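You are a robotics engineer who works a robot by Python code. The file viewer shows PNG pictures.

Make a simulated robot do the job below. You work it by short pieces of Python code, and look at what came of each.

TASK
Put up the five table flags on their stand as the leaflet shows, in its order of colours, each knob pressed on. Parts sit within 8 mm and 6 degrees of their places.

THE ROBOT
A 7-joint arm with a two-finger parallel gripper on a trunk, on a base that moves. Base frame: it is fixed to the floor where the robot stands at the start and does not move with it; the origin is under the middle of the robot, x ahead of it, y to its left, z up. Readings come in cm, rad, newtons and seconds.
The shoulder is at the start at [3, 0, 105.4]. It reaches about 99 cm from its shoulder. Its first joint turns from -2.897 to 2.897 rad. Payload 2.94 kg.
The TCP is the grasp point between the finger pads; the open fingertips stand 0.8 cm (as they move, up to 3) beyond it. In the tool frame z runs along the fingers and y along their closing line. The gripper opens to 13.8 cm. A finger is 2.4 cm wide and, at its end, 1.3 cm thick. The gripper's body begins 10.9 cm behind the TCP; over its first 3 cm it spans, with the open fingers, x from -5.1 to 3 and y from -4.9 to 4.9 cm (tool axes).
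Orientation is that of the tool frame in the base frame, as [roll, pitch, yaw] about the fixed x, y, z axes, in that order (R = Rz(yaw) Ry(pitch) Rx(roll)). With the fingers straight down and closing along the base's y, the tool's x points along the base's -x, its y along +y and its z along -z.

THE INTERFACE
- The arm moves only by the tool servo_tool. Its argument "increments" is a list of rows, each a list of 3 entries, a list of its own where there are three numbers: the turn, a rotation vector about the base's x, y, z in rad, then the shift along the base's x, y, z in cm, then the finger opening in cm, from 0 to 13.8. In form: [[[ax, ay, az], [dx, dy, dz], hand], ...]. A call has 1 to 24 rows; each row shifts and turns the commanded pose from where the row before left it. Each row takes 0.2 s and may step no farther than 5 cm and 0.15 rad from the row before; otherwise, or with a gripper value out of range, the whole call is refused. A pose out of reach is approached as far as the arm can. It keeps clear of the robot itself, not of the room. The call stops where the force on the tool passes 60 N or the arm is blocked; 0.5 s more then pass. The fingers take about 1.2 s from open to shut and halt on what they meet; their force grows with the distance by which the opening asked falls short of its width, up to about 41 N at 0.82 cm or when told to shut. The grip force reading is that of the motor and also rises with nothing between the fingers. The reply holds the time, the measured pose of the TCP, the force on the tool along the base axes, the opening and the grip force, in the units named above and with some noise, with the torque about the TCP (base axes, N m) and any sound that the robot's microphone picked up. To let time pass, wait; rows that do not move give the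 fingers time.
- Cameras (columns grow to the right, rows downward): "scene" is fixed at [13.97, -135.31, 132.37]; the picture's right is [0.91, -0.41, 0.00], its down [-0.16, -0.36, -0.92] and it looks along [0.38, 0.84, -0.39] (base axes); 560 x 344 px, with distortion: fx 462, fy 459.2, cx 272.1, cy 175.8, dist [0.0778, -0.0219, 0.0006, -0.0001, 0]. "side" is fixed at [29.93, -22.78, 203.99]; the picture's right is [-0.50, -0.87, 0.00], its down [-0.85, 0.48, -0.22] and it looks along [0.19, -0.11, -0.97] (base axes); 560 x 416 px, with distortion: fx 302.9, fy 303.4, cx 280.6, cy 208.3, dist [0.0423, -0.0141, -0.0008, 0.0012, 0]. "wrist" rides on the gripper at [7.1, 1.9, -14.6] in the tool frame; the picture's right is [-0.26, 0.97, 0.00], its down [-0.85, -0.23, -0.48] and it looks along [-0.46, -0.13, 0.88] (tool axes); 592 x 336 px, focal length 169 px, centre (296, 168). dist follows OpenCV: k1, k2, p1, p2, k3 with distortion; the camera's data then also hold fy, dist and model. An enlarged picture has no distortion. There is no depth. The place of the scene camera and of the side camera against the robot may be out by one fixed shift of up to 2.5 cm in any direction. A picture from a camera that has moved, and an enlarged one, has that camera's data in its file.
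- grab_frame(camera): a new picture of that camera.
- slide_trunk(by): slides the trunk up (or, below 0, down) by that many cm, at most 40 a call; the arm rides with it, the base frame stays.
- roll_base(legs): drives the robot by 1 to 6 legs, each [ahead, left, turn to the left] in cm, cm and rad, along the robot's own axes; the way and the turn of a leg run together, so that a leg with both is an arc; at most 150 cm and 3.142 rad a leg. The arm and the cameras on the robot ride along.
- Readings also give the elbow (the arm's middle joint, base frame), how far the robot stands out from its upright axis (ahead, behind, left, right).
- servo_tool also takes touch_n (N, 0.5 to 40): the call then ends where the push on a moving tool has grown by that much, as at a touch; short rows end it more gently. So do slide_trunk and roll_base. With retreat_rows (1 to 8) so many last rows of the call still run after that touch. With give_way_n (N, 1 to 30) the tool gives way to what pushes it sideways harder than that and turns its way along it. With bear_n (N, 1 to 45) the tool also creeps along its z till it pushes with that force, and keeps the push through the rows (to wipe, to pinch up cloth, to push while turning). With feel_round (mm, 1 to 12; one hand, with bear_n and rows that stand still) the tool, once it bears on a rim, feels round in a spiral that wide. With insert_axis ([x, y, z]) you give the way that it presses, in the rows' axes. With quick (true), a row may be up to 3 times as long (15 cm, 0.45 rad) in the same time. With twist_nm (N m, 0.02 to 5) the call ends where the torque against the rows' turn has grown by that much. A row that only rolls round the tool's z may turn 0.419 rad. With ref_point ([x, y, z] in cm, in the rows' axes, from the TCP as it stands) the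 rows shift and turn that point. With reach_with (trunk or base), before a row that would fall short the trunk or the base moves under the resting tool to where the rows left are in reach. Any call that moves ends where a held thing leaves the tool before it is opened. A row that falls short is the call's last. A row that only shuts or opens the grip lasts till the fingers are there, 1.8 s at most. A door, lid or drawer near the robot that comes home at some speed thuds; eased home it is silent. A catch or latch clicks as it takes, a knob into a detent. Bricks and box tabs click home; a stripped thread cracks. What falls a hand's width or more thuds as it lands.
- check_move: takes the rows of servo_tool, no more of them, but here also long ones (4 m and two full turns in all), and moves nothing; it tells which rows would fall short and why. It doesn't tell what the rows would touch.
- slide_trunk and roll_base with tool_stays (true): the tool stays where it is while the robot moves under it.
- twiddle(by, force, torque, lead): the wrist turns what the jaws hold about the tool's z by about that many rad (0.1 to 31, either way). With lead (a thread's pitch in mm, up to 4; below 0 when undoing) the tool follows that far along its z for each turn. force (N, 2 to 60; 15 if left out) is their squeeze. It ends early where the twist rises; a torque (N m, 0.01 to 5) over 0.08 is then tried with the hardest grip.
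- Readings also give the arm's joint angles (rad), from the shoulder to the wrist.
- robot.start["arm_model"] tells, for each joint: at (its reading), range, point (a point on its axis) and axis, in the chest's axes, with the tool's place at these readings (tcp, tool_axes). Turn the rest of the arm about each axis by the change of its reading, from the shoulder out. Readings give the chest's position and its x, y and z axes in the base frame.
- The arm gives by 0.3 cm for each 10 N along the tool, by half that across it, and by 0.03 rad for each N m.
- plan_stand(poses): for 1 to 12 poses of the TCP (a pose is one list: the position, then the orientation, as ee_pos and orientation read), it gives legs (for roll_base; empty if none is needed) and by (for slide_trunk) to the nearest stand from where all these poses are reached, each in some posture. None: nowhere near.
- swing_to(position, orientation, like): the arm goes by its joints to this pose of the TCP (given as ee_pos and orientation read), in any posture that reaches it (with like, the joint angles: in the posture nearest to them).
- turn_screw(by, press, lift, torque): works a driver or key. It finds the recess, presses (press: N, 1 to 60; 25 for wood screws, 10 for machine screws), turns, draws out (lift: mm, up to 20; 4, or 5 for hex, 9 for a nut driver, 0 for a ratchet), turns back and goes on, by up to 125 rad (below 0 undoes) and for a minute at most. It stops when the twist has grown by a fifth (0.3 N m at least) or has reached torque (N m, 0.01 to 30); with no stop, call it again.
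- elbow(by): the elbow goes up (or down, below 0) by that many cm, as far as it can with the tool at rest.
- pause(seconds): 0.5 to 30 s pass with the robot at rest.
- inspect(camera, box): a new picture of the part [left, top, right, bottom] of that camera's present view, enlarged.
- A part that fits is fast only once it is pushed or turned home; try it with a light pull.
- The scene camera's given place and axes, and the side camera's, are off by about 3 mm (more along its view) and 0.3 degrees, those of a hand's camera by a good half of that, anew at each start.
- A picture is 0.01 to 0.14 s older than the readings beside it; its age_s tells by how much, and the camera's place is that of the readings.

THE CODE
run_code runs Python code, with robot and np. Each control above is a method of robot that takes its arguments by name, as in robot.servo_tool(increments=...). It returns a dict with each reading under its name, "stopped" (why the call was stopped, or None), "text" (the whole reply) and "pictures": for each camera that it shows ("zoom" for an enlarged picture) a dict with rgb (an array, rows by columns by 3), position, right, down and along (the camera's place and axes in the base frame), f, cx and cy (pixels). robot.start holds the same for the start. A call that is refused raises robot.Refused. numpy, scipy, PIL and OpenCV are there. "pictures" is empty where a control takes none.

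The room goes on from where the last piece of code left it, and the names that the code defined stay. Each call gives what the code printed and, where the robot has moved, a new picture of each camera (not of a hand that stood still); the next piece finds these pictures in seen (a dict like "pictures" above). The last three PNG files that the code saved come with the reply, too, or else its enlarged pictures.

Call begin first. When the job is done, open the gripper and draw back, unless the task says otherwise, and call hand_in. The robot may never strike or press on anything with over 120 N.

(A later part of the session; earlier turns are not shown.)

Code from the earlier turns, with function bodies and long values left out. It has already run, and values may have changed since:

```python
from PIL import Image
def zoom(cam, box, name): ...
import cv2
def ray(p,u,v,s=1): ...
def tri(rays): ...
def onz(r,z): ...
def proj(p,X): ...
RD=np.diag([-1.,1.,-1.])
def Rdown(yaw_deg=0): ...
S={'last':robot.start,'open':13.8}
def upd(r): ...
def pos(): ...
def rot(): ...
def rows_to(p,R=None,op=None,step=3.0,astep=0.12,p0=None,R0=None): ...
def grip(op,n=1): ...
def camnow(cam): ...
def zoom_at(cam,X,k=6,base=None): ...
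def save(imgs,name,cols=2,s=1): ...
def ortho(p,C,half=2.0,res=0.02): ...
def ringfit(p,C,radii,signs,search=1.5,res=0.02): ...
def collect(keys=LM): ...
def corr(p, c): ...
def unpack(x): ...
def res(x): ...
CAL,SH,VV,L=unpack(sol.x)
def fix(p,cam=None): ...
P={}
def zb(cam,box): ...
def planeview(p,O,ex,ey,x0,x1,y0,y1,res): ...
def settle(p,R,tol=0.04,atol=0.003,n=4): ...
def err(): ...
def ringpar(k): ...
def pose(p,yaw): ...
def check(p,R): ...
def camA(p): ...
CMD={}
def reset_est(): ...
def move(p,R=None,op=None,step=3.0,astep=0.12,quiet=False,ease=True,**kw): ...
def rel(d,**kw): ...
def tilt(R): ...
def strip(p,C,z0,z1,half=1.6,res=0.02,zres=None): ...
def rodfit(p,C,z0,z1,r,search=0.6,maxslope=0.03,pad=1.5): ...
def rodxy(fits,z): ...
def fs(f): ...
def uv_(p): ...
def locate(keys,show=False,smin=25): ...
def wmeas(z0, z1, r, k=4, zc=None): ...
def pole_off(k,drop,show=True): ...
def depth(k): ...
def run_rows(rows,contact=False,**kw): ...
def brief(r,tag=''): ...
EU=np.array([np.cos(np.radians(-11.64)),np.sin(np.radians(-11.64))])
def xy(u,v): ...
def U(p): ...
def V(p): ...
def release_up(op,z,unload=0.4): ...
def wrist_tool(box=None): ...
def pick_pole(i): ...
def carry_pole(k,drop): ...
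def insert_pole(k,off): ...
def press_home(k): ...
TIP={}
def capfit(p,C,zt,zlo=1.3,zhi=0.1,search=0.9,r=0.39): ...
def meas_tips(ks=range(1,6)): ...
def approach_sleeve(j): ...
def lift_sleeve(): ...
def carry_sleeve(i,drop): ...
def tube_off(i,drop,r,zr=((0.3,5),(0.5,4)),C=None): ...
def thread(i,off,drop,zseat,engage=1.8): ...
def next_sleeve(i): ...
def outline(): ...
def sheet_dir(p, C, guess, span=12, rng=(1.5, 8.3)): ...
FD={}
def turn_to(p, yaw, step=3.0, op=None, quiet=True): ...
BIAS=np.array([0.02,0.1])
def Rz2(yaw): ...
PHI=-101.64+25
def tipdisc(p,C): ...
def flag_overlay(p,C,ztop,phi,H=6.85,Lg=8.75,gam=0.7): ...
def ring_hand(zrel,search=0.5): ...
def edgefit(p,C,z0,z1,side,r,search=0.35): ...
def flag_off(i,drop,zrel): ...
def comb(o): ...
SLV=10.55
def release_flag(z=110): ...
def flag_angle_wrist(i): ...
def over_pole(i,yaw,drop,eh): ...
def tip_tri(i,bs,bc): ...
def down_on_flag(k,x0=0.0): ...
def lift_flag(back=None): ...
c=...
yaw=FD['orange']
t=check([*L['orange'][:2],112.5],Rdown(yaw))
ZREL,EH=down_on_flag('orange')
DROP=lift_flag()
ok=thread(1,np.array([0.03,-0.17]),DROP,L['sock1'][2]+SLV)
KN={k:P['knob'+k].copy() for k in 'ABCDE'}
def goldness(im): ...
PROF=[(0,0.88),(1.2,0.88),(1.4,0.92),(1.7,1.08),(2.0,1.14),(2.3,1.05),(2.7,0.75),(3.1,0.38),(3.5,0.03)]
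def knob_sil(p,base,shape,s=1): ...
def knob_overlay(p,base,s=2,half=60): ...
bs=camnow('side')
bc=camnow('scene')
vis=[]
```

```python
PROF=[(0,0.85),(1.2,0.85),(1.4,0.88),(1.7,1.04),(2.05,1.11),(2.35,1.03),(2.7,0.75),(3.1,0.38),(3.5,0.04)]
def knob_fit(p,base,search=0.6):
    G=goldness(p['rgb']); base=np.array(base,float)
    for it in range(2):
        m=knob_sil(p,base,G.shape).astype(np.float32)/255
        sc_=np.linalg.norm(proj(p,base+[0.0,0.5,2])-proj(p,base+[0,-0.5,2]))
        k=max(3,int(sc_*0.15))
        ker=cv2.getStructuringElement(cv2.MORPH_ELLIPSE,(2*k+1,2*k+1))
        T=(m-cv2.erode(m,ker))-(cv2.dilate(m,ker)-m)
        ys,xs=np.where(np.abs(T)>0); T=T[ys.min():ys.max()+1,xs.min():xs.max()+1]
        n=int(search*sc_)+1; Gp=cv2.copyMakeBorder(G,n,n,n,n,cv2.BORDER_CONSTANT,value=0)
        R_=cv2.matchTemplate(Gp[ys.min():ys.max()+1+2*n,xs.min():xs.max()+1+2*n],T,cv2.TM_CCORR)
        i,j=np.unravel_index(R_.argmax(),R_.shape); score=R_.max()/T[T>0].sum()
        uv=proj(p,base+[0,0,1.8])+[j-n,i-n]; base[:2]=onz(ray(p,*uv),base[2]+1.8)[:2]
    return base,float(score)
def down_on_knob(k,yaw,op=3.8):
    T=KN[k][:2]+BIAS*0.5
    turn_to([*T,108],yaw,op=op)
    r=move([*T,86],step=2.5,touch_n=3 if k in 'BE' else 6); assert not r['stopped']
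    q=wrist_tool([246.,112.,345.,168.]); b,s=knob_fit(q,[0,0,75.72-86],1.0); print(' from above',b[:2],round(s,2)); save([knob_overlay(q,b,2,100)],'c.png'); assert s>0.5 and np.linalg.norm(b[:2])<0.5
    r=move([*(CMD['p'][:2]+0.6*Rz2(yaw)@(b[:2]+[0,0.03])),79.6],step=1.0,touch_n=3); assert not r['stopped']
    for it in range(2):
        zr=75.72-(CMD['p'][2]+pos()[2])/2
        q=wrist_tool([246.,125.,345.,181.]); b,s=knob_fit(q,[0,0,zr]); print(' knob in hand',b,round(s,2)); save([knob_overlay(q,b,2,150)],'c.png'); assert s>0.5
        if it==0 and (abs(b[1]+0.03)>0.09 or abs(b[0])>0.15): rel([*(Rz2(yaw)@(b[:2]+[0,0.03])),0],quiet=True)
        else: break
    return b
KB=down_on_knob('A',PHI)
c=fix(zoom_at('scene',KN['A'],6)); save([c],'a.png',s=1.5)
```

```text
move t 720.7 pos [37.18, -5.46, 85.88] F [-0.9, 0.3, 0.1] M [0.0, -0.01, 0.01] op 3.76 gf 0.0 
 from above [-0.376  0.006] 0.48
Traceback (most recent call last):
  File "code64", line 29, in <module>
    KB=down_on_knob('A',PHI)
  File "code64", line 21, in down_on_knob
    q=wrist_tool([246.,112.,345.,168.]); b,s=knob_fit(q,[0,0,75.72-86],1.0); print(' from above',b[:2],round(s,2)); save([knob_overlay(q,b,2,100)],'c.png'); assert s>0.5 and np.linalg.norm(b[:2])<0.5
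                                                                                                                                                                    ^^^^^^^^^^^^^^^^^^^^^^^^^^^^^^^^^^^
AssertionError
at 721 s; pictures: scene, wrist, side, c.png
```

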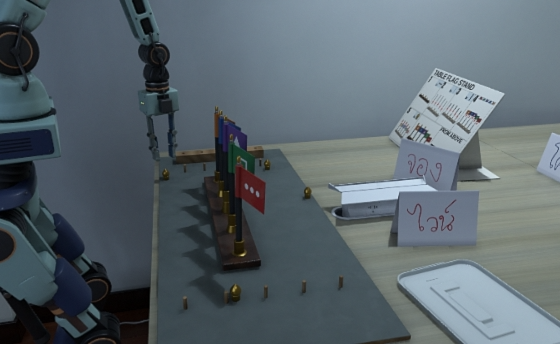

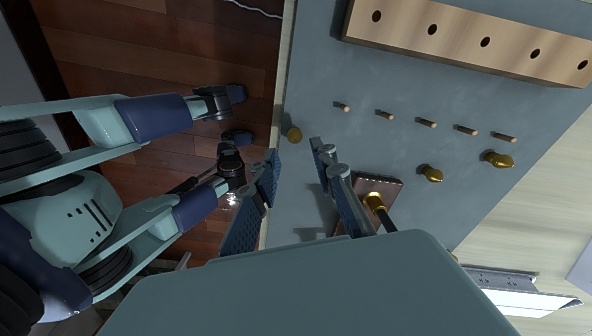

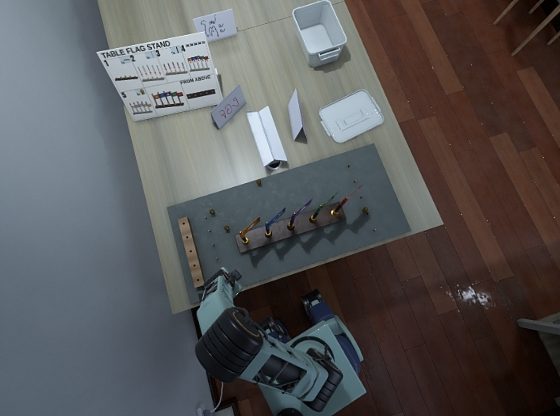

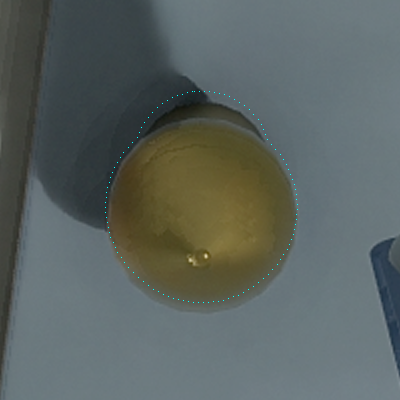

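```python
def knob_fit(p,base,search=0.6):
    f=cv2.GaussianBlur(np.sqrt(p['rgb'].astype(np.float32)+3),(0,0),1.3)
    gx=cv2.Sobel(f,cv2.CV_32F,1,0); gy=cv2.Sobel(f,cv2.CV_32F,0,1); base=np.array(base,float)
    for it in range(2):
        m=knob_sil(p,base,f.shape[:2]); mb=cv2.GaussianBlur(m.astype(np.float32),(0,0),2)
        cs,_=cv2.findContours((m>190).astype(np.uint8),cv2.RETR_EXTERNAL,cv2.CHAIN_APPROX_NONE); c=max(cs,key=len)[::2,0]
        nx=cv2.Sobel(mb,cv2.CV_32F,1,0)[c[:,1],c[:,0]]; ny=cv2.Sobel(mb,cv2.CV_32F,0,1)[c[:,1],c[:,0]]; nn=np.hypot(nx,ny)+1e-6; nx/=nn; ny/=nn
        sc_=np.linalg.norm(proj(p,base+[0.0,0.5,2])-proj(p,base+[0,-0.5,2])); n=int((search if it==0 else 0.12)*sc_)+1
        H,W=m.shape; R_=np.zeros((2*n+1,2*n+1))
        for i in range(-n,n+1):
            yy=np.clip(c[:,1]+i,0,H-1)[None,:]; xx=np.clip(c[None,:,0]+np.arange(-n,n+1)[:,None],0,W-1)
            g=np.linalg.norm(gx[yy,xx]*nx[None,:,None]+gy[yy,xx]*ny[None,:,None],axis=2)
            R_[i+n]=np.sqrt(np.minimum(g,4)).mean(1)
        i,j=np.unravel_index(R_.argmax(),R_.shape); score=R_.max()
        uv=proj(p,base+[0,0,1.8])+[j-n,i-n]; base[:2]=onz(ray(p,*uv),base[2]+1.8)[:2]
    return base,float(score)
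def finish_on_knob(yaw):
    q=wrist_tool([246.,112.,345.,168.]); b,s=knob_fit(q,[0,0,75.72-(CMD['p'][2]+pos()[2])/2],0.8); print(' from above',b[:2],round(s,2)); v0=knob_overlay(q,b,2,100); save([v0],'c.png'); assert s>0.9 and np.linalg.norm(b[:2])<0.5
    r=move([*(CMD['p'][:2]+0.6*Rz2(yaw)@(b[:2]+[0,0.03])),79.6],step=1.0,touch_n=3); assert not r['stopped']
    for it in range(2):
        zr=75.72-(CMD['p'][2]+pos()[2])/2
        q=wrist_tool([246.,125.,345.,181.]); b,s=knob_fit(q,[0,0,zr]); print(' knob in hand',b,round(s,2)); save([v0,knob_overlay(q,b,2,110)],'c.png'); assert s>0.9
        if it==0 and (abs(b[1]+0.03)>0.09 or abs(b[0])>0.15): rel([*(Rz2(yaw)@(b[:2]+[0,0.03])),0],quiet=True)
        else: break
    return b
def down_on_knob(k,yaw,op=3.8):
    T=KN[k][:2]+BIAS*0.5
    turn_to([*T,108],yaw,op=op)
    r=move([*T,86],step=2.5,touch_n=3); assert not r['stopped']
    return finish_on_knob(yaw)
KB=finish_on_knob(PHI)
c=fix(zoom_at('scene',KN['A'],6)); save([c],'a.png',s=1.5)
```

```text
from above [-0.282 -0.02 ] 1.96
move t 723.9 pos [37.11, -5.35, 79.56] F [-0.9, 0.6, 0.2] M [0.0, 0.0, 0.05] op 3.85 gf 0.3 
 knob in hand [-0.218 -0.126 -3.856] 1.63
 knob in hand [ 0.072 -0.038 -3.859] 1.63
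at 724 s; pictures: scene, wrist, side, c.png, a.png
```

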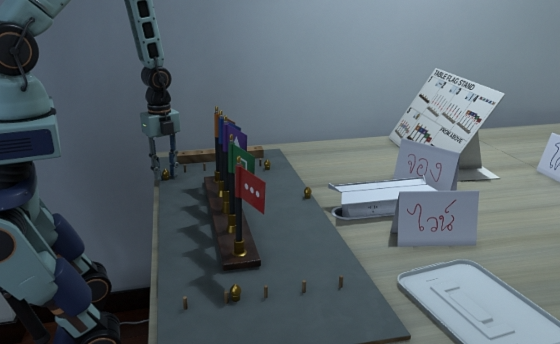

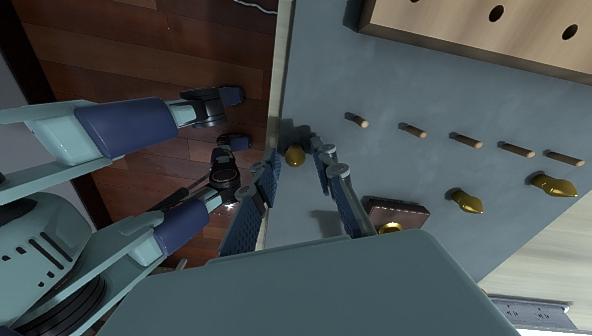

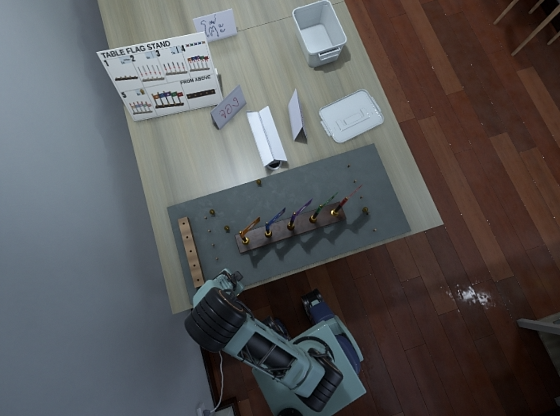

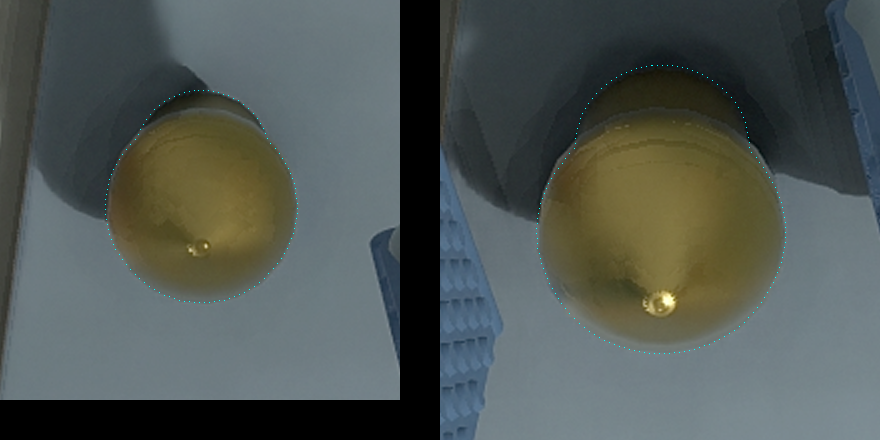

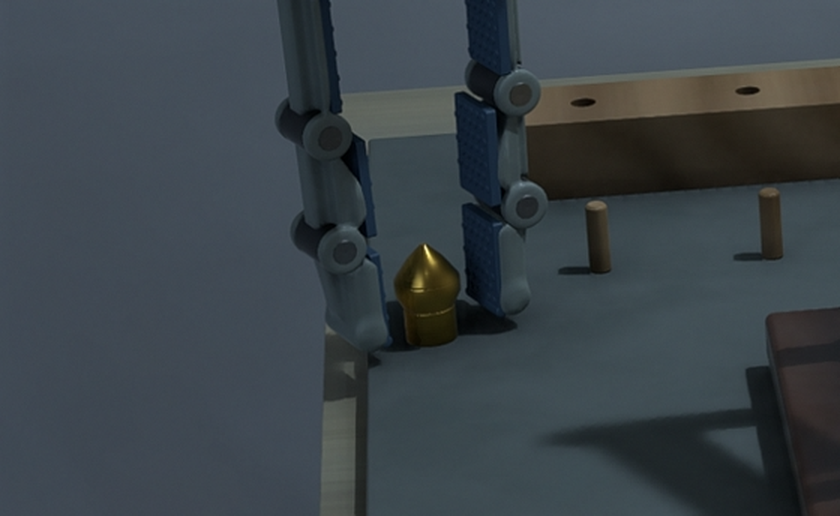

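```python
def lift_knob(kb,back=None):
    grip(2.8); r=grip(1.3); assert 1.9<r['opening']<2.5 and r['finger_force']>25
    drop=-kb[2]
    r=rel([0,0,3.0],step=0.8,touch_n=6); assert not r['stopped']
    if back is not None: rel([*back,2],step=1.5,quiet=True)
    move([*CMD['p'][:2],110.5],step=2.5,quiet=True)
    return drop
def knob_off(i,drop):
    C=TIP[i]; zt=C[2]; z=(CMD['p'][2]+pos()[2])/2; zb_=z-drop
    c=fix(zoom_at('scene',C+[0,0,3],6))
    gs=capfit(c,C,zt,1.2,-0.4,search=0.5)
    q=wrist_tool([246.,122.,345.,178.]); b,s2=knob_fit(q,[0,0,-drop],0.4)
    Xh,s3,im3=ringfit(q,np.array([0,0,zt-0.08-z]),[0.24],[-1],search=0.6,res=0.01)
    Rw=rot()@RD.T; o=(Rw@np.array([b[0],b[1],0])-Rw@np.array([Xh[0],Xh[1],zt-z+drop]))[:2]
    ea,ev=edgefit(c,C,zb_+0.15,zb_+0.9,1,0.85)
    print('  hand frame: knob',b[:2],round(s2,2),'tip',Xh[:2],round(s3),'-> off',o)
    print('  along scene n: wrist',round(o@gs['n'][:2],3),'scene',round(ea-gs['a'],3),'(cap',round(gs['a'],2),') cmd-tip',CMD['p'][:2]-C[:2],'read-tip',pos()[:2]-C[:2])
    save([c,q],'a.png'); save([gs['vis'],ev,cv2.resize(knob_overlay(q,b,2,100),(220,220)),im3],'b.png',cols=4,s=1.3)
    return o,ea-gs['a'],gs['n'][:2]
def knob_over(i,drop,kb,yaw=None):
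    yaw=PHI if yaw is None else yaw
    T=TIP[i][:2]+BIAS*0.8-Rz2(yaw)@np.array([kb[0],0])
    turn_to([*T,110.5],yaw)
    move([*T,TIP[i][2]+drop+3.8],step=2)
TIP[1][:2]=L['sock1'][:2]+[0.15,-0.7]
DROP=lift_knob(KB)
knob_over(1,DROP,KB)
o=knob_off(1,DROP)
```

```text
grip t 725.0 pos [37.02, -5.1, 79.57] F [-0.15, 0.02, 0.06] M [0.03, 0.0, 0.0] op 2.81 gf 0.1 
grip t 725.8 pos [37.02, -5.11, 79.56] F [-0.04, -0.27, -0.31] M [0.02, 0.01, 0.0] op 2.17 gf 29.8 
move t 727.5 pos [36.98, -5.15, 82.52] F [0.1, 0.9, -0.7] M [-0.03, -0.01, -0.03] op 2.17 gf 30.5 
move t 734.1 pos [50.07, -17.28, 107.64] F [0.4, -0.7, -0.7] M [0.0, 0.0, 0.02] op 2.17 gf 29.8 
  hand frame: knob [ 0.081 -0.079] 1.64 tip [0.466 0.236] 16 -> off [-0.397  0.297]
  along scene n: wrist -0.467 scene -0.02 (cap 0.02 ) cmd-tip [0.018 0.157] read-tip [0.097 0.189]
at 734 s; pictures: scene, wrist, side, a.png, b.png
```

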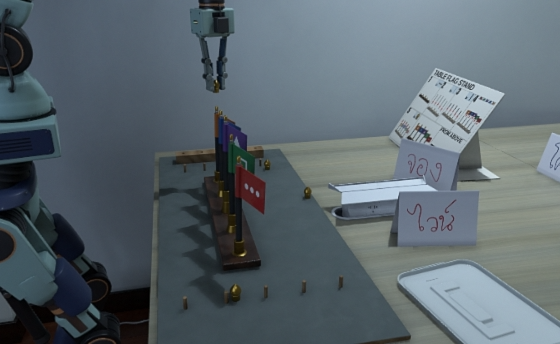

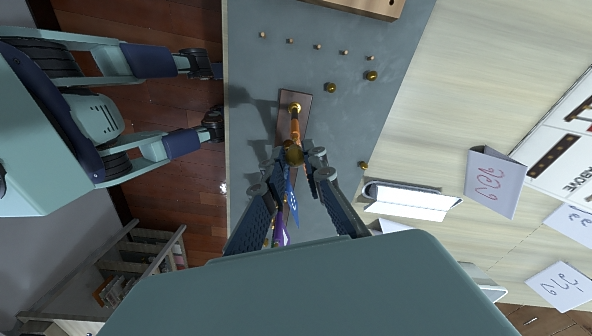

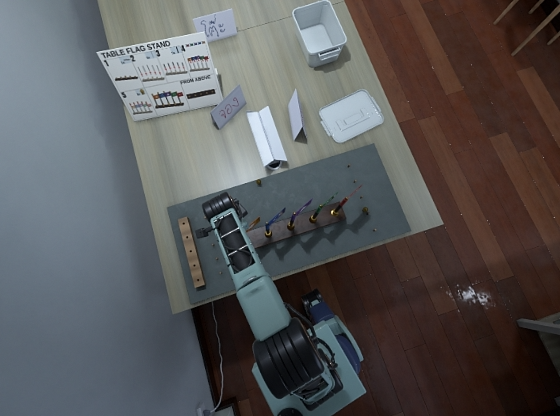

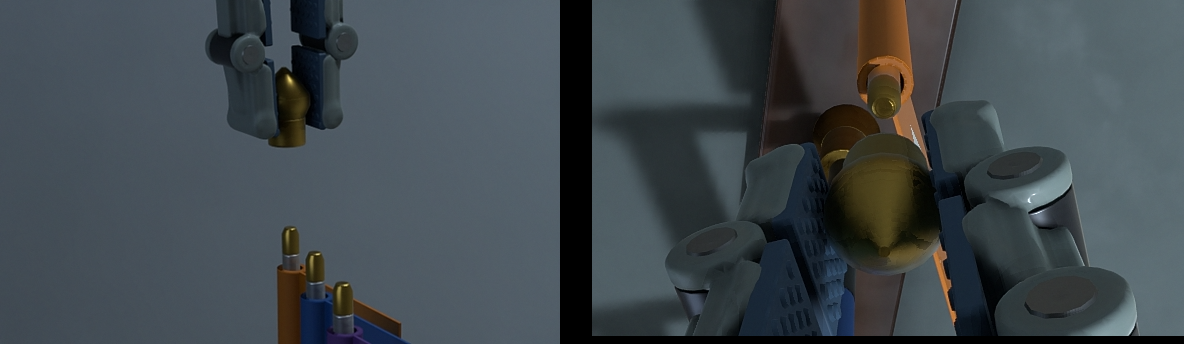

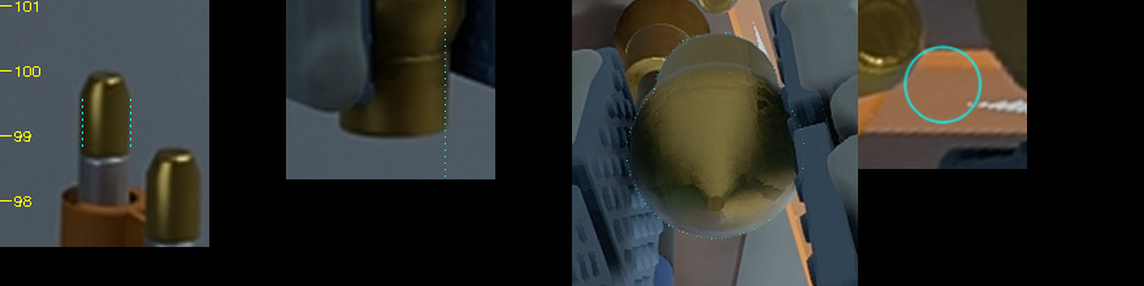

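```python
CAP=[(-1.35,0.39),(-0.4,0.39),(-0.04,0.26),(0.0,0.22)]
def cap_sil_fit(p,top,search=0.5):
    global PROF
    keep=PROF; PROF=[(h+2.3,r) for h,r in CAP]
    try:
        b,s=knob_fit(p,[top[0],top[1],top[2]-2.3],search); v=knob_overlay(p,b,3,37)
    finally: PROF=keep
    return b+[0,0,2.3],s,v
def knob_off(i,drop):
    C=TIP[i]; zt=C[2]; z=(CMD['p'][2]+pos()[2])/2; zb_=z-drop
    c=fix(zoom_at('scene',C+[0,0,3],6))
    gs=capfit(c,C,zt,1.2,-0.4,search=0.5)
    q=wrist_tool([246.,122.,345.,178.]); b,s2=knob_fit(q,[0,0,-drop],0.4)
    Xh,s3,im3=cap_sil_fit(q,[0,0,zt-0.05-z])
    Rw=rot()@RD.T; o=(Rw@np.array([b[0],b[1],0])-Rw@np.array([Xh[0],Xh[1],zt-z+drop]))[:2]
    g2=capfit(c,C,zb_+0.3,0.2,0.0,search=0.4,r=0.85)
    print('  hand frame: knob',b[:2],round(s2,2),'tip',Xh[:2],round(s3,2),'-> off',o)
    print('  along scene n: wrist',round(o@gs['n'][:2],3),'scene',round(g2['a']-gs['a'],3),'(cap',round(gs['a'],2),') cmd-tip',CMD['p'][:2]-C[:2],'read-tip',pos()[:2]-C[:2])
    save([c,q],'a.png'); save([gs['vis'],g2['vis'],cv2.resize(knob_overlay(q,b,2,100),(220,220)),im3],'b.png',cols=4,s=1.3)
    return o,g2['a']-gs['a'],gs['n'][:2]
o=knob_off(1,DROP)
```

```text
hand frame: knob [ 0.081 -0.079] 1.63 tip [ 0.063 -0.139] 1.94 -> off [ 0.061 -0.008]
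  along scene n: wrist 0.061 scene 0.02 (cap 0.02 ) cmd-tip [0.018 0.157] read-tip [0.097 0.189]
at 734 s; pictures: a.png, b.png
```

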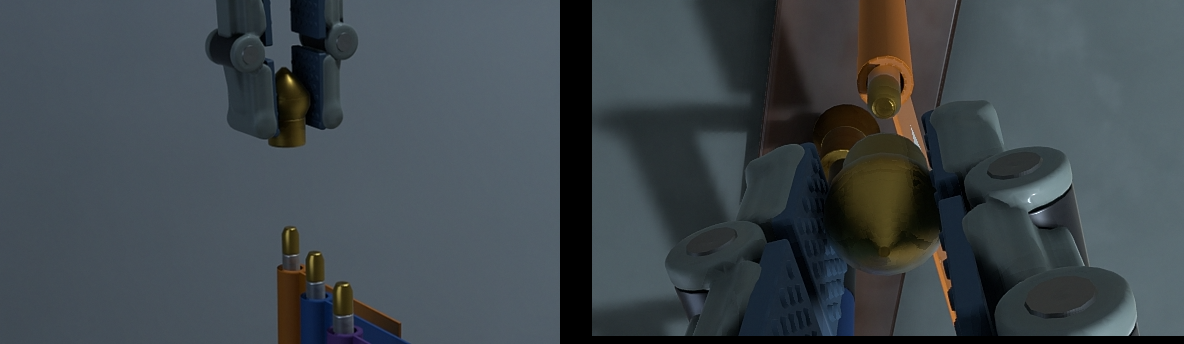

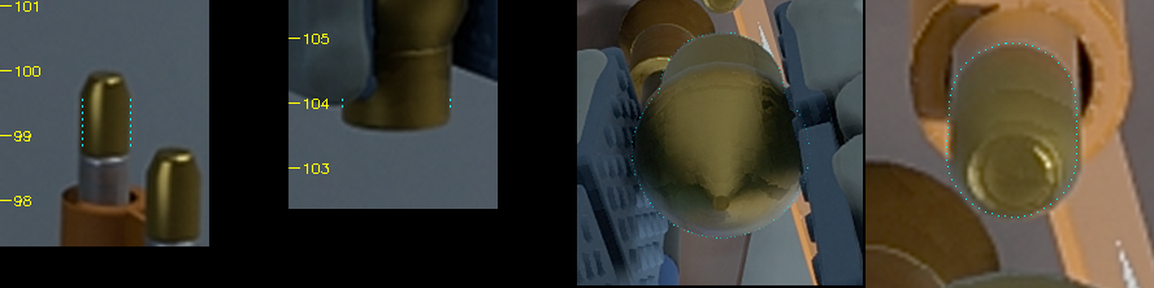

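```python
def kdepth(i): return TIP[i][2]-0.05-(pos()[2]-DROP)
def knob_touch(i,off):
    assert np.linalg.norm(off)<0.4
    zt=TIP[i][2]-0.05
    move([CMD['p'][0]-0.8*off[0],CMD['p'][1]-0.8*off[1]+0.02,zt+DROP+0.5],step=1.0,quiet=True)
    r=rel([0,0.03,-2.1],step=0.13,touch_n=3,ease=False); print(' depth',kdepth(i))
    return r
r=knob_touch(1,comb(o)); print(r['text'])
c=fix(zoom_at('scene',TIP[1],6)); im,_,_,_=strip(c,TIP[1],TIP[1][2]-4,TIP[1][2]+4,3.5,0.015); save([im],'a.png')
```

```text
move t 739.6 pos [49.94, -17.21, 102.56] F [-0.1, 1.3, 0.9] M [0.07, 0.02, -0.01] op 2.17 gf 30.0 STOP stopped in row 17: the force on the tool changed by as much  heard: snap
 depth 1.232798104486207
t: 739.6
ee_pos: [49.94, -17.21, 102.56]
orientation: [3.141, -0.003, 1.806]
force: [-0.1, 1.3, 0.9]
moment: [0.07, 0.02, -0.01]
opening: 2.17
finger_force: 30.0
joint angles: [-0.031, 0.396, -0.047, 1.866, 0.028, 0.881, 1.307]
elbow: [20.81, -16.58, 149.3]
joints allow a turn about the tool's z of: [2.443, -5.236]
trunk travel left (down, up): [-39.5, 5.9]
robot x, y, heading: [0.67, -17.37, 0.003]
stands out: [54.5, 28.3, 28.3, 28.3]
chest position: [0.91, -17.18, 117.51]
chest axes: [[1.0, 0.0032, 0.0], [-0.0032, 1.0, 0.0], [0.0, 0.0, 1.0]]
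heard: snap
stopped in row 17: the force on the tool changed by as much as was asked; the commanded pose now lies on the row's line, as far along as the tool got
at 740 s; pictures: scene, wrist, side, a.png
```

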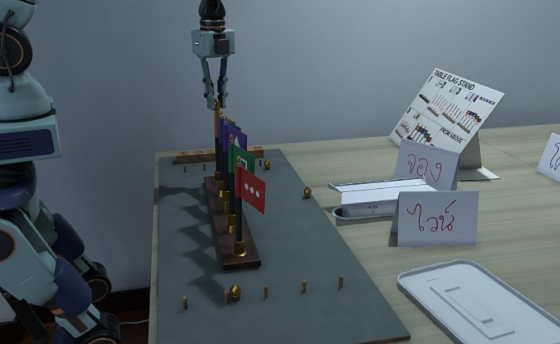

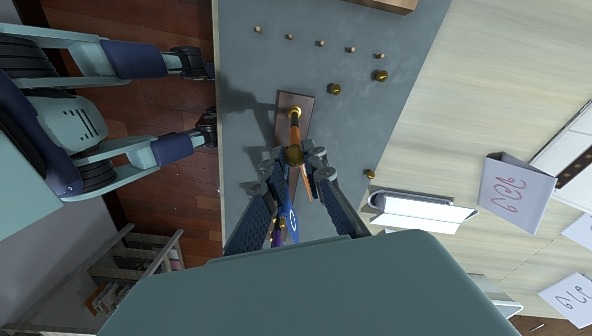

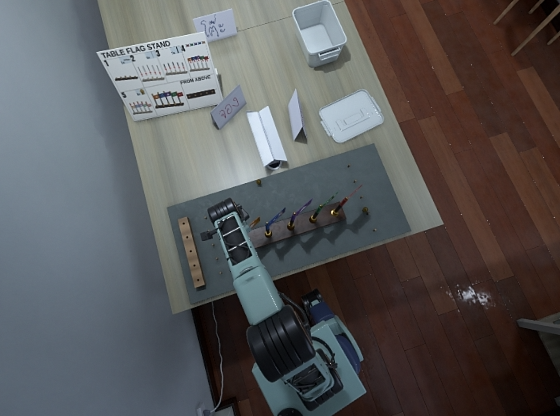

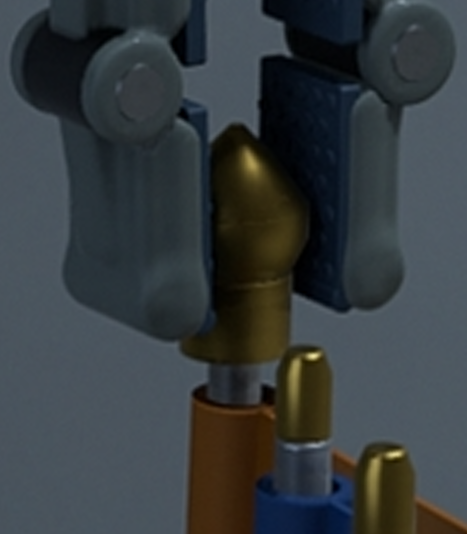

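```python
def knob_press(i,F=14):
    tot=0
    for n in range(8):
        r=run_rows([[[0,0,0],[0,0,-0.15],S['open']]]+[[[0,0,0],[0,0,0],S['open']]]*3,contact=True); tot+=0.15
        brief(r,'  press'); 
        if r['mean force'][2]>F: break
    print(' depth',kdepth(i)); return r['mean force'][2]
def knob_pic(i,cam='scene'):
    c=fix(zoom_at('scene',TIP[i],6)); im,_,_,_=strip(c,TIP[i],TIP[i][2]-4,TIP[i][2]+4,2.5,0.02); 
    for z_ in range(-3,4): cv2.line(im,(0,200-z_*50),(12,200-z_*50),(255,255,0))
    return im
F=knob_press(1); a=knob_pic(1)
r=run_rows([[[0,0,0],[0,0,F*0.03/2],S['open']]]*2+[[[0,0,0],[0,0,0],S['open']]]*2,contact=True); brief(r,'unload'); b=knob_pic(1)
r=run_rows([[[0,0,0],[0,0,0.15],S['open']]]*3+[[[0,0,0],[0,0,0],S['open']]]*4,contact=True); brief(r,'pull'); c=knob_pic(1)
save([a,b,c],'a.png',cols=3,s=1.5)
```

```text
press t 740.4 pos [49.92, -17.14, 102.57] F [0.34, 0.47, 4.25] M [0.04, 0.02, 0.01] op 2.17 gf 29.9 
  press t 741.3 pos [49.94, -17.14, 102.57] F [-0.05, -0.08, 6.27] M [0.02, 0.05, 0.02] op 2.17 gf 29.9 
  press t 742.2 pos [49.97, -17.15, 102.56] F [0.05, 0.3, 9.04] M [0.05, 0.05, -0.05] op 2.17 gf 30.2 
  press t 743.1 pos [50.16, -17.2, 102.48] F [-0.57, -0.4, 13.05] M [0.0, 0.13, 0.01] op 2.17 gf 29.5 
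  press t 744.0 pos [50.04, -17.27, 102.47] F [-0.81, -0.41, 15.06] M [0.05, 0.16, 0.02] op 2.17 gf 29.6 
 depth 1.3227981044862105
unload t 744.9 pos [50.04, -17.26, 102.48] F [0.33, -0.46, 6.3] M [0.02, 0.04, 0.0] op 2.17 gf 30.0 
pull t 746.4 pos [50.08, -17.3, 102.71] F [0.1, -0.03, -0.57] M [0.02, -0.03, 0.01] op 2.17 gf 29.8
at 746 s; pictures: scene, wrist, side, a.png
```

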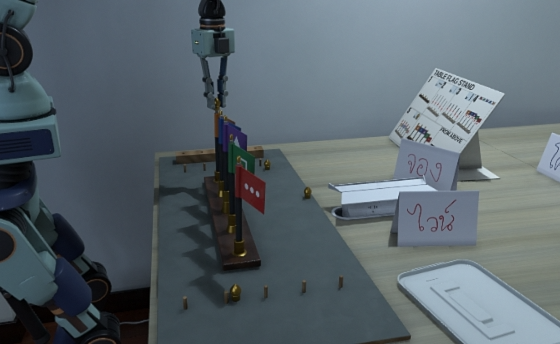

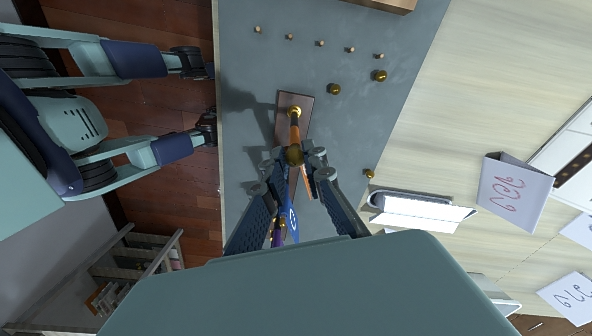

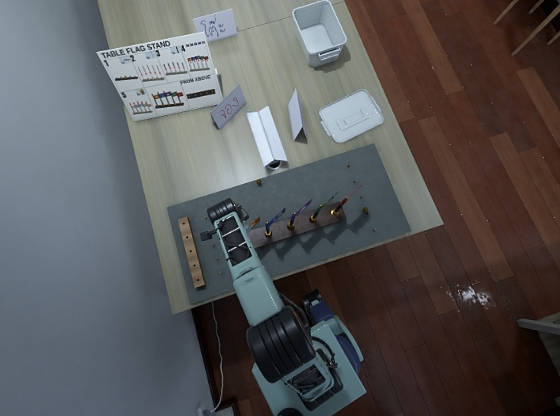

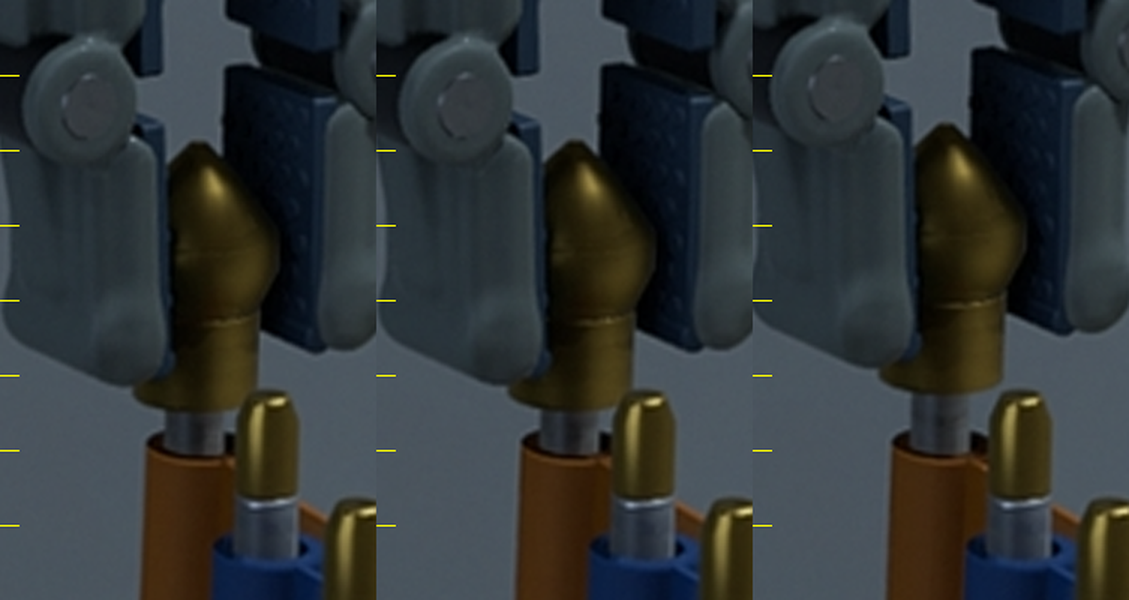

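```python
def set_down_release():
    for n in range(5):
        r=run_rows([[[0,0,0],[0,0,-0.15],S['open']]]+[[[0,0,0],[0,0,0],S['open']]]*3,contact=True)
        if r['mean force'][2]>2: break
    brief(r,'  set down')
    grip(2.1); grip(2.6); grip(3.6); move([*CMD['p'][:2],111],step=2.0,quiet=True)
set_down_release()
a=knob_pic(1)
KB=down_on_knob('B',PHI)
DROP=lift_knob(KB,back=2*EU)
knob_over(2,DROP,KB)
o=knob_off(2,DROP)
```

```text
set down t 748.2 pos [50.16, -17.29, 102.56] F [0.23, -0.02, 2.62] M [0.05, -0.03, -0.01] op 2.17 gf 29.7 
grip t 749.1 pos [50.11, -17.27, 102.44] F [-0.08, -0.1, 0.63] M [-0.03, -0.01, 0.02] op 2.17 gf 0.5 
grip t 749.7 pos [50.1, -17.27, 102.44] F [-0.1, 0.04, 0.08] M [0.02, -0.01, 0.01] op 2.68 gf 0.1 
grip t 750.4 pos [50.11, -17.27, 102.44] F [-0.12, -0.26, -0.02] M [0.04, -0.02, 0.01] op 3.65 gf 0.0 
move t 762.9 pos [58.56, -12.46, 85.76] F [-0.3, 0.5, -0.1] M [0.03, -0.02, 0.02] op 3.76 gf 0.1 
 from above [-0.105  0.077] 1.94
move t 766.0 pos [58.89, -12.37, 79.58] F [0.1, -0.1, -0.8] M [-0.02, 0.02, 0.01] op 3.76 gf 0.0 
 knob in hand [-0.071 -0.111 -3.868] 1.63
grip t 766.5 pos [58.9, -12.37, 79.58] F [-0.18, -0.06, -0.36] M [0.0, -0.02, 0.02] op 2.76 gf 0.1 
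grip t 767.3 pos [58.89, -12.36, 79.59] F [0.0, -0.04, 0.22] M [-0.03, 0.04, 0.0] op 2.15 gf 35.7 
move t 769.1 pos [58.94, -12.33, 82.57] F [0.4, -0.4, 0.4] M [0.0, 0.01, -0.01] op 2.15 gf 36.2 
move t 775.7 pos [48.31, -26.83, 109.01] F [0.5, -0.7, -0.2] M [0.01, 0.0, 0.02] op 2.15 gf 35.8 
  hand frame: knob [-0.057 -0.059] 1.6 tip [ 0.009 -0.245] 1.98 -> off [0.169 0.101]
  along scene n: wrist 0.131 scene 0.06 (cap 0.02 ) cmd-tip [0.073 0.025] read-tip [0.253 0.09 ]
at 776 s; pictures: scene, wrist, side, c.png, a.png, b.png
```

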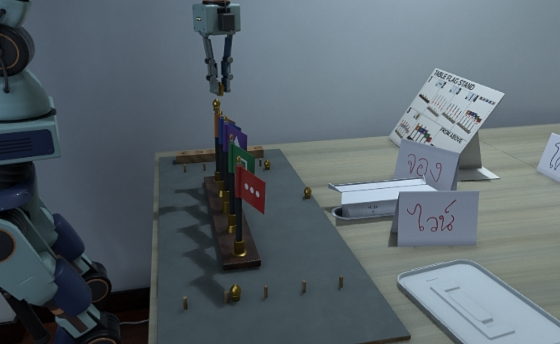

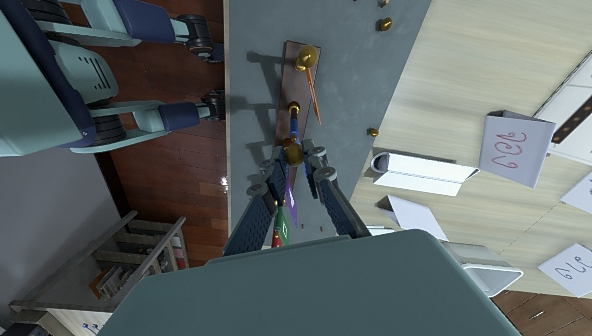

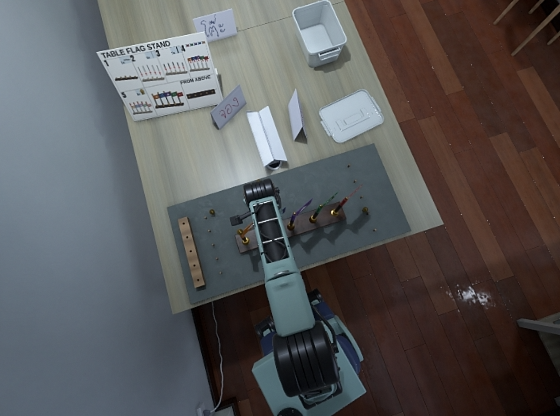

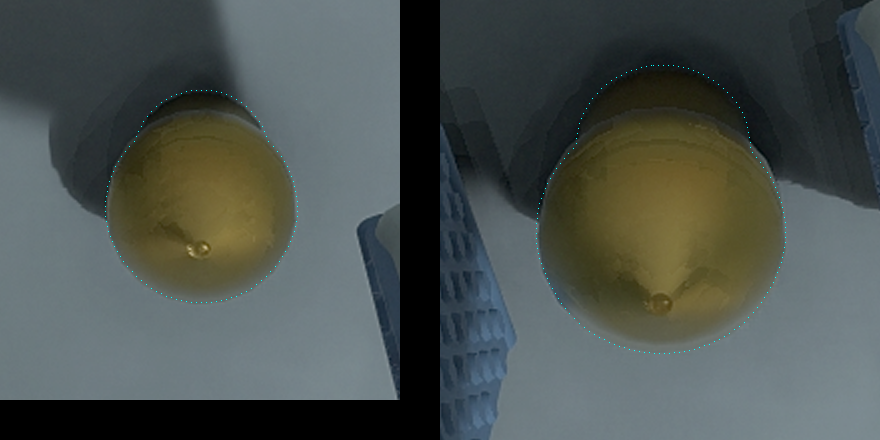

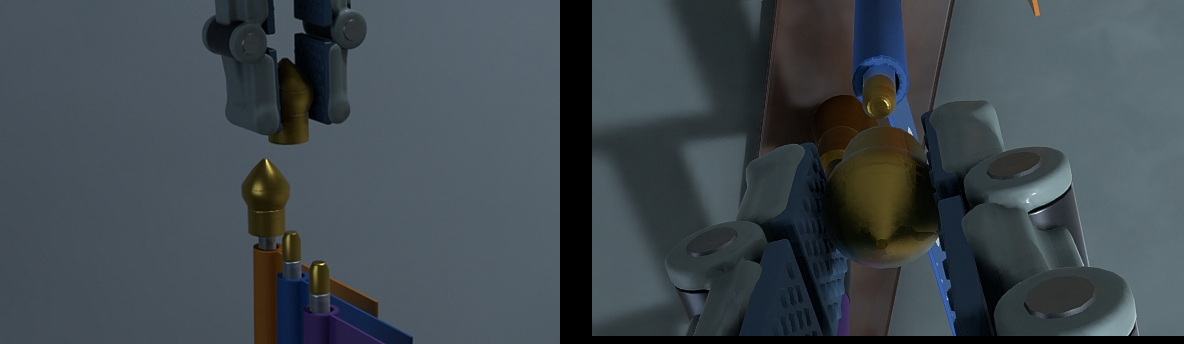

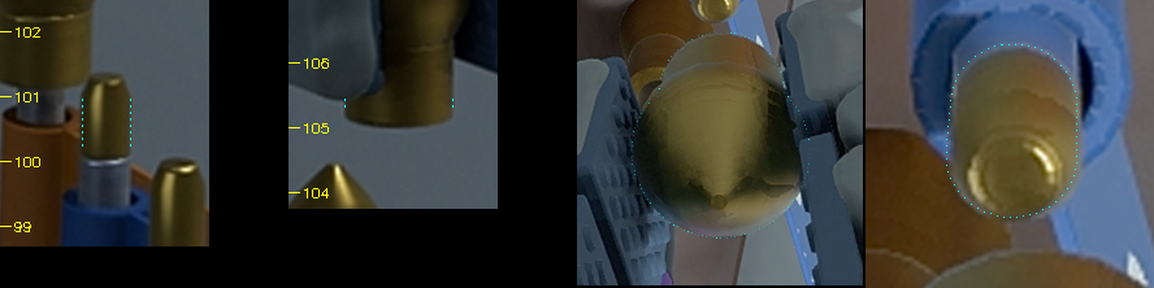

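```python
def knob_press(i,F=13):
    for n in range(8):
        r=run_rows([[[0,0,0],[0,0,-0.15],S['open']]]+[[[0,0,0],[0,0,0],S['open']]]*3,contact=True)
        if 'heard' in r['text']: brief(r,'  press')
        if r['mean force'][2]>F: break
    brief(r,'  press'); print(' depth',kdepth(i)); return r['mean force'][2],0.15*(n+1)
def put_knob(i,off):
    r=knob_touch(i,off)
    if kdepth(i)<0.7: print('not in'); return False
    F,tot=knob_press(i); a=knob_pic(i)
    if kdepth(i)<1.1: save([a],f'k{i}.png'); return False
    r=run_rows([[[0,0,0],[0,0,(tot+0.3)/6],S['open']]]*6+[[[0,0,0],[0,0,0],S['open']]]*4,contact=True); brief(r,'  pull'); b=knob_pic(i)
    set_down_release(); c=knob_pic(i); save([a,b,c],f'k{i}.png',cols=3)
    return True
def down_on_knob(k,yaw,op=3.8):
    T=KN[k][:2]+BIAS*0.8
    turn_to([*T,110.5],yaw,op=op)
    r=move([*T,86],step=2.5,touch_n=3); assert not r['stopped']
    return finish_on_knob(yaw)
ok=put_knob(2,comb(o))
if ok:
    print(check([*KN['C'][:2],110.5],Rdown(PHI)))
    KB=down_on_knob('C',PHI)
    DROP=lift_knob(KB)
    knob_over(3,DROP,KB)
    o=knob_off(3,DROP)
    Image.open('k2.png').save('c.png')
```

```text
move t 780.9 pos [47.97, -27.0, 103.91] F [-0.5, 0.6, 0.6] M [0.11, -0.01, -0.01] op 2.15 gf 35.3 STOP stopped in row 17: the force on the tool changed by as much  heard: snap
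 depth 1.2838339782058767
  press t 784.5 pos [47.91, -27.06, 103.98] F [-0.48, 0.12, 13.14] M [0.05, 0.2, 0.02] op 2.15 gf 35.8 
 depth 1.2138339782058694
  pull t 786.6 pos [47.96, -27.16, 104.33] F [-0.37, 0.16, -0.06] M [0.05, 0.07, -0.03] op 2.15 gf 35.6 
  set down t 789.3 pos [47.96, -27.07, 103.91] F [-0.66, 0.13, 3.42] M [0.03, 0.18, 0.0] op 2.15 gf 36.5 
grip t 790.2 pos [47.99, -27.1, 103.84] F [-0.27, 0.1, 0.81] M [0.0, -0.01, 0.0] op 2.15 gf 2.5 
grip t 790.8 pos [47.99, -27.1, 103.84] F [-0.01, -0.31, -0.01] M [-0.01, 0.03, -0.01] op 2.61 gf 0.0 
grip t 791.5 pos [47.99, -27.1, 103.84] F [-0.04, -0.05, -0.16] M [-0.03, 0.02, 0.03] op 3.63 gf 0.3 
every row is in reach
move t 805.9 pos [68.06, -10.29, 85.98] F [0.4, 0.3, 1.0] M [-0.01, 0.05, -0.01] op 3.8 gf 0.0 
 from above [-0.165  0.045] 1.95
move t 809.0 pos [68.0, -10.2, 79.69] F [0.1, -0.3, -0.4] M [0.0, -0.01, -0.01] op 3.8 gf 0.1 
 knob in hand [ 0.043  0.082 -3.935] 1.79
 knob in hand [ 0.024 -0.063 -3.935] 1.76
grip t 810.1 pos [68.06, -10.15, 79.6] F [-0.31, 0.54, 0.08] M [-0.01, -0.01, -0.01] op 2.77 gf 0.1 
grip t 810.9 pos [68.06, -10.14, 79.6] F [0.17, -0.04, -0.02] M [0.0, -0.01, -0.01] op 2.17 gf 29.8 
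move t 812.7 pos [68.08, -10.13, 82.54] F [-0.2, -0.1, 0.3] M [-0.04, -0.01, -0.04] op 2.17 gf 30.3 
move t 819.3 pos [46.14, -36.63, 110.55] F [-0.1, -0.1, -0.6] M [-0.02, 0.01, -0.03] op 2.17 gf 29.7 
  hand frame: knob [ 0.038 -0.086] 1.62 tip [-0.018 -0.068] 1.99 -> off [-0.006 -0.06 ]
  along scene n: wrist 0.013 scene -0.02 (cap 0.04 ) cmd-tip [0.01  0.103] read-tip [ 0.09  -0.056]
at 819 s; pictures: scene, wrist, side, a.png, b.png, c.png
```

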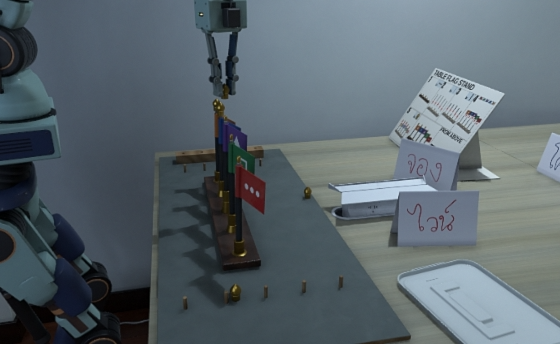

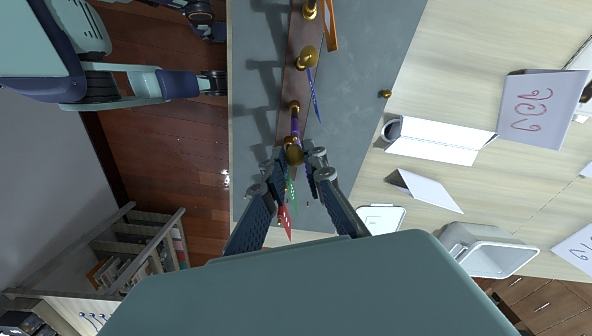

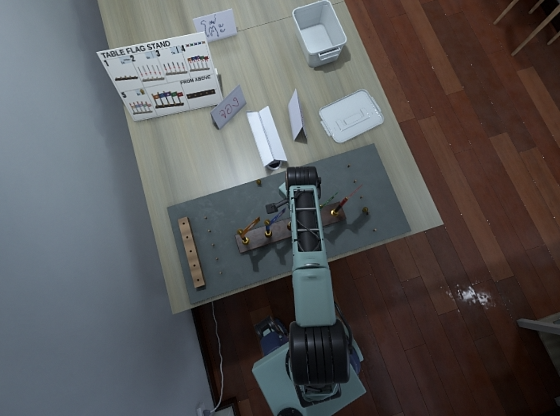

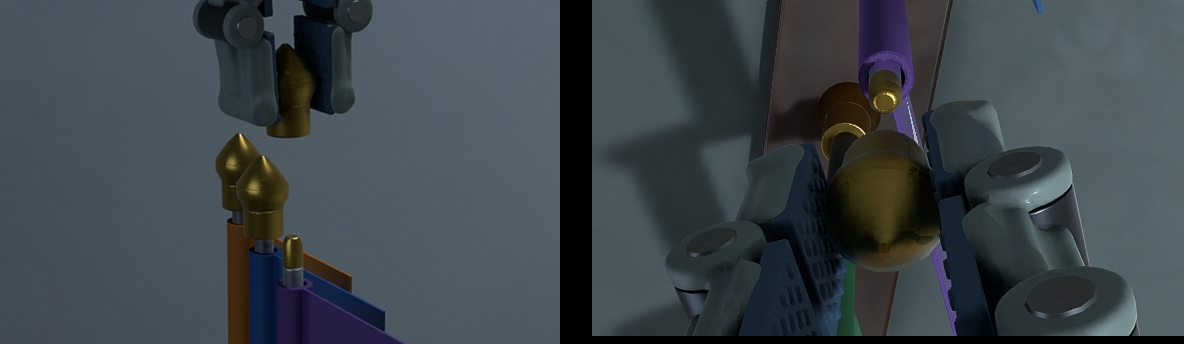

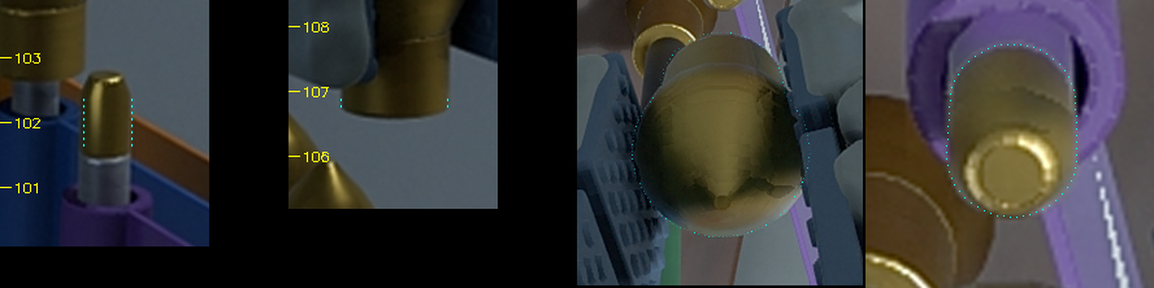

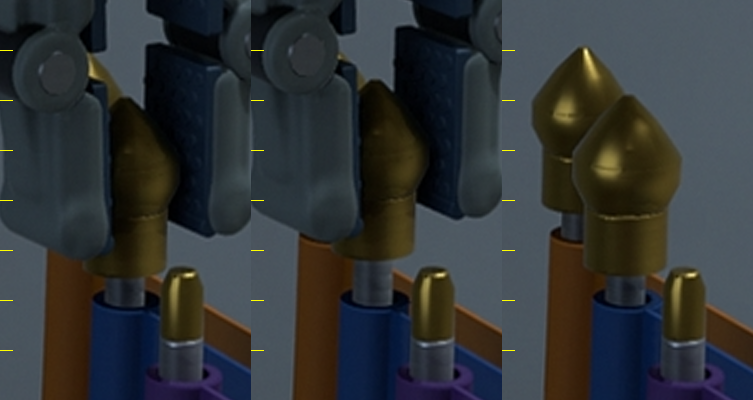

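```python
ok=put_knob(3,comb(o))
if ok:
    T=KN['D'][:2]+BIAS*0.8
    turn_to([*xy(66,-19),110.5],-11.6,op=3.8)
    print(check([*T,95],Rdown(-11.6)),check([*T,79.6],Rdown(-11.6)))
    move([*T,97],step=2.5)
    r=move([*T,86],step=2.5,touch_n=3); print(r['text'])
    Image.open('k3.png').save('c.png')
```

```text
move t 825.0 pos [46.18, -36.42, 105.44] F [-0.5, 0.2, 0.8] M [0.06, 0.07, 0.03] op 2.17 gf 30.3 STOP stopped in row 17: the force on the tool changed by as much  heard: snap
 depth 1.2212638847339292
  press t 828.6 pos [46.04, -36.36, 105.43] F [-0.62, 0.39, 13.17] M [0.07, 0.1, 0.03] op 2.17 gf 29.6 
 depth 1.2312638847339201
  pull t 830.7 pos [46.12, -36.2, 105.66] F [-0.15, 0.08, -0.58] M [-0.01, -0.02, 0.01] op 2.17 gf 29.8 
  set down t 833.4 pos [46.07, -36.34, 105.37] F [-0.19, -0.32, 4.15] M [0.0, 0.06, 0.02] op 2.17 gf 30.1 
grip t 834.6 pos [46.07, -36.34, 105.38] F [-0.03, -0.04, -0.01] M [-0.02, 0.03, 0.0] op 2.17 gf 2.6 
grip t 835.2 pos [46.08, -36.34, 105.38] F [-0.53, 0.03, -0.18] M [0.0, 0.02, 0.03] op 2.65 gf 0.7 
grip t 835.8 pos [46.08, -36.34, 105.38] F [-0.18, -0.11, -0.01] M [0.02, 0.0, 0.0] op 3.65 gf 0.6 
every row is in reach every row is in reach
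move t 842.1 pos [69.88, -33.76, 96.88] F [-0.3, 0.1, 0.7] M [-0.03, 0.04, -0.01] op 3.79 gf 0.2 
move t 846.8 pos [69.9, -33.63, 86.14] F [-0.4, 0.6, 0.4] M [-0.03, 0.02, 0.01] op 3.79 gf 0.1 
t: 846.8
ee_pos: [69.9, -33.63, 86.14]
orientation: [-3.14, -0.002, 2.94]
force: [-0.4, 0.6, 0.4]
moment: [-0.03, 0.02, 0.01]
opening: 3.79
finger_force: 0.1
joint angles: [0.255, 1.243, 0.024, 0.785, -0.028, 1.117, -0.031]
elbow: [37.92, -25.89, 125.67]
joints allow a turn about the tool's z of: [3.316, -3.142]
trunk travel left (down, up): [-39.3, 6.0]
robot x, y, heading: [0.68, -17.37, 0.003]
stands out: [74.3, 28.3, 28.3, 28.3]
chest position: [1.0, -17.21, 117.37]
chest axes: [[1.0, 0.0032, -0.0002], [-0.0032, 1.0, 0.0], [0.0002, 0.0, 1.0]]
at 847 s; pictures: scene, wrist, side, k3.png, c.png
```

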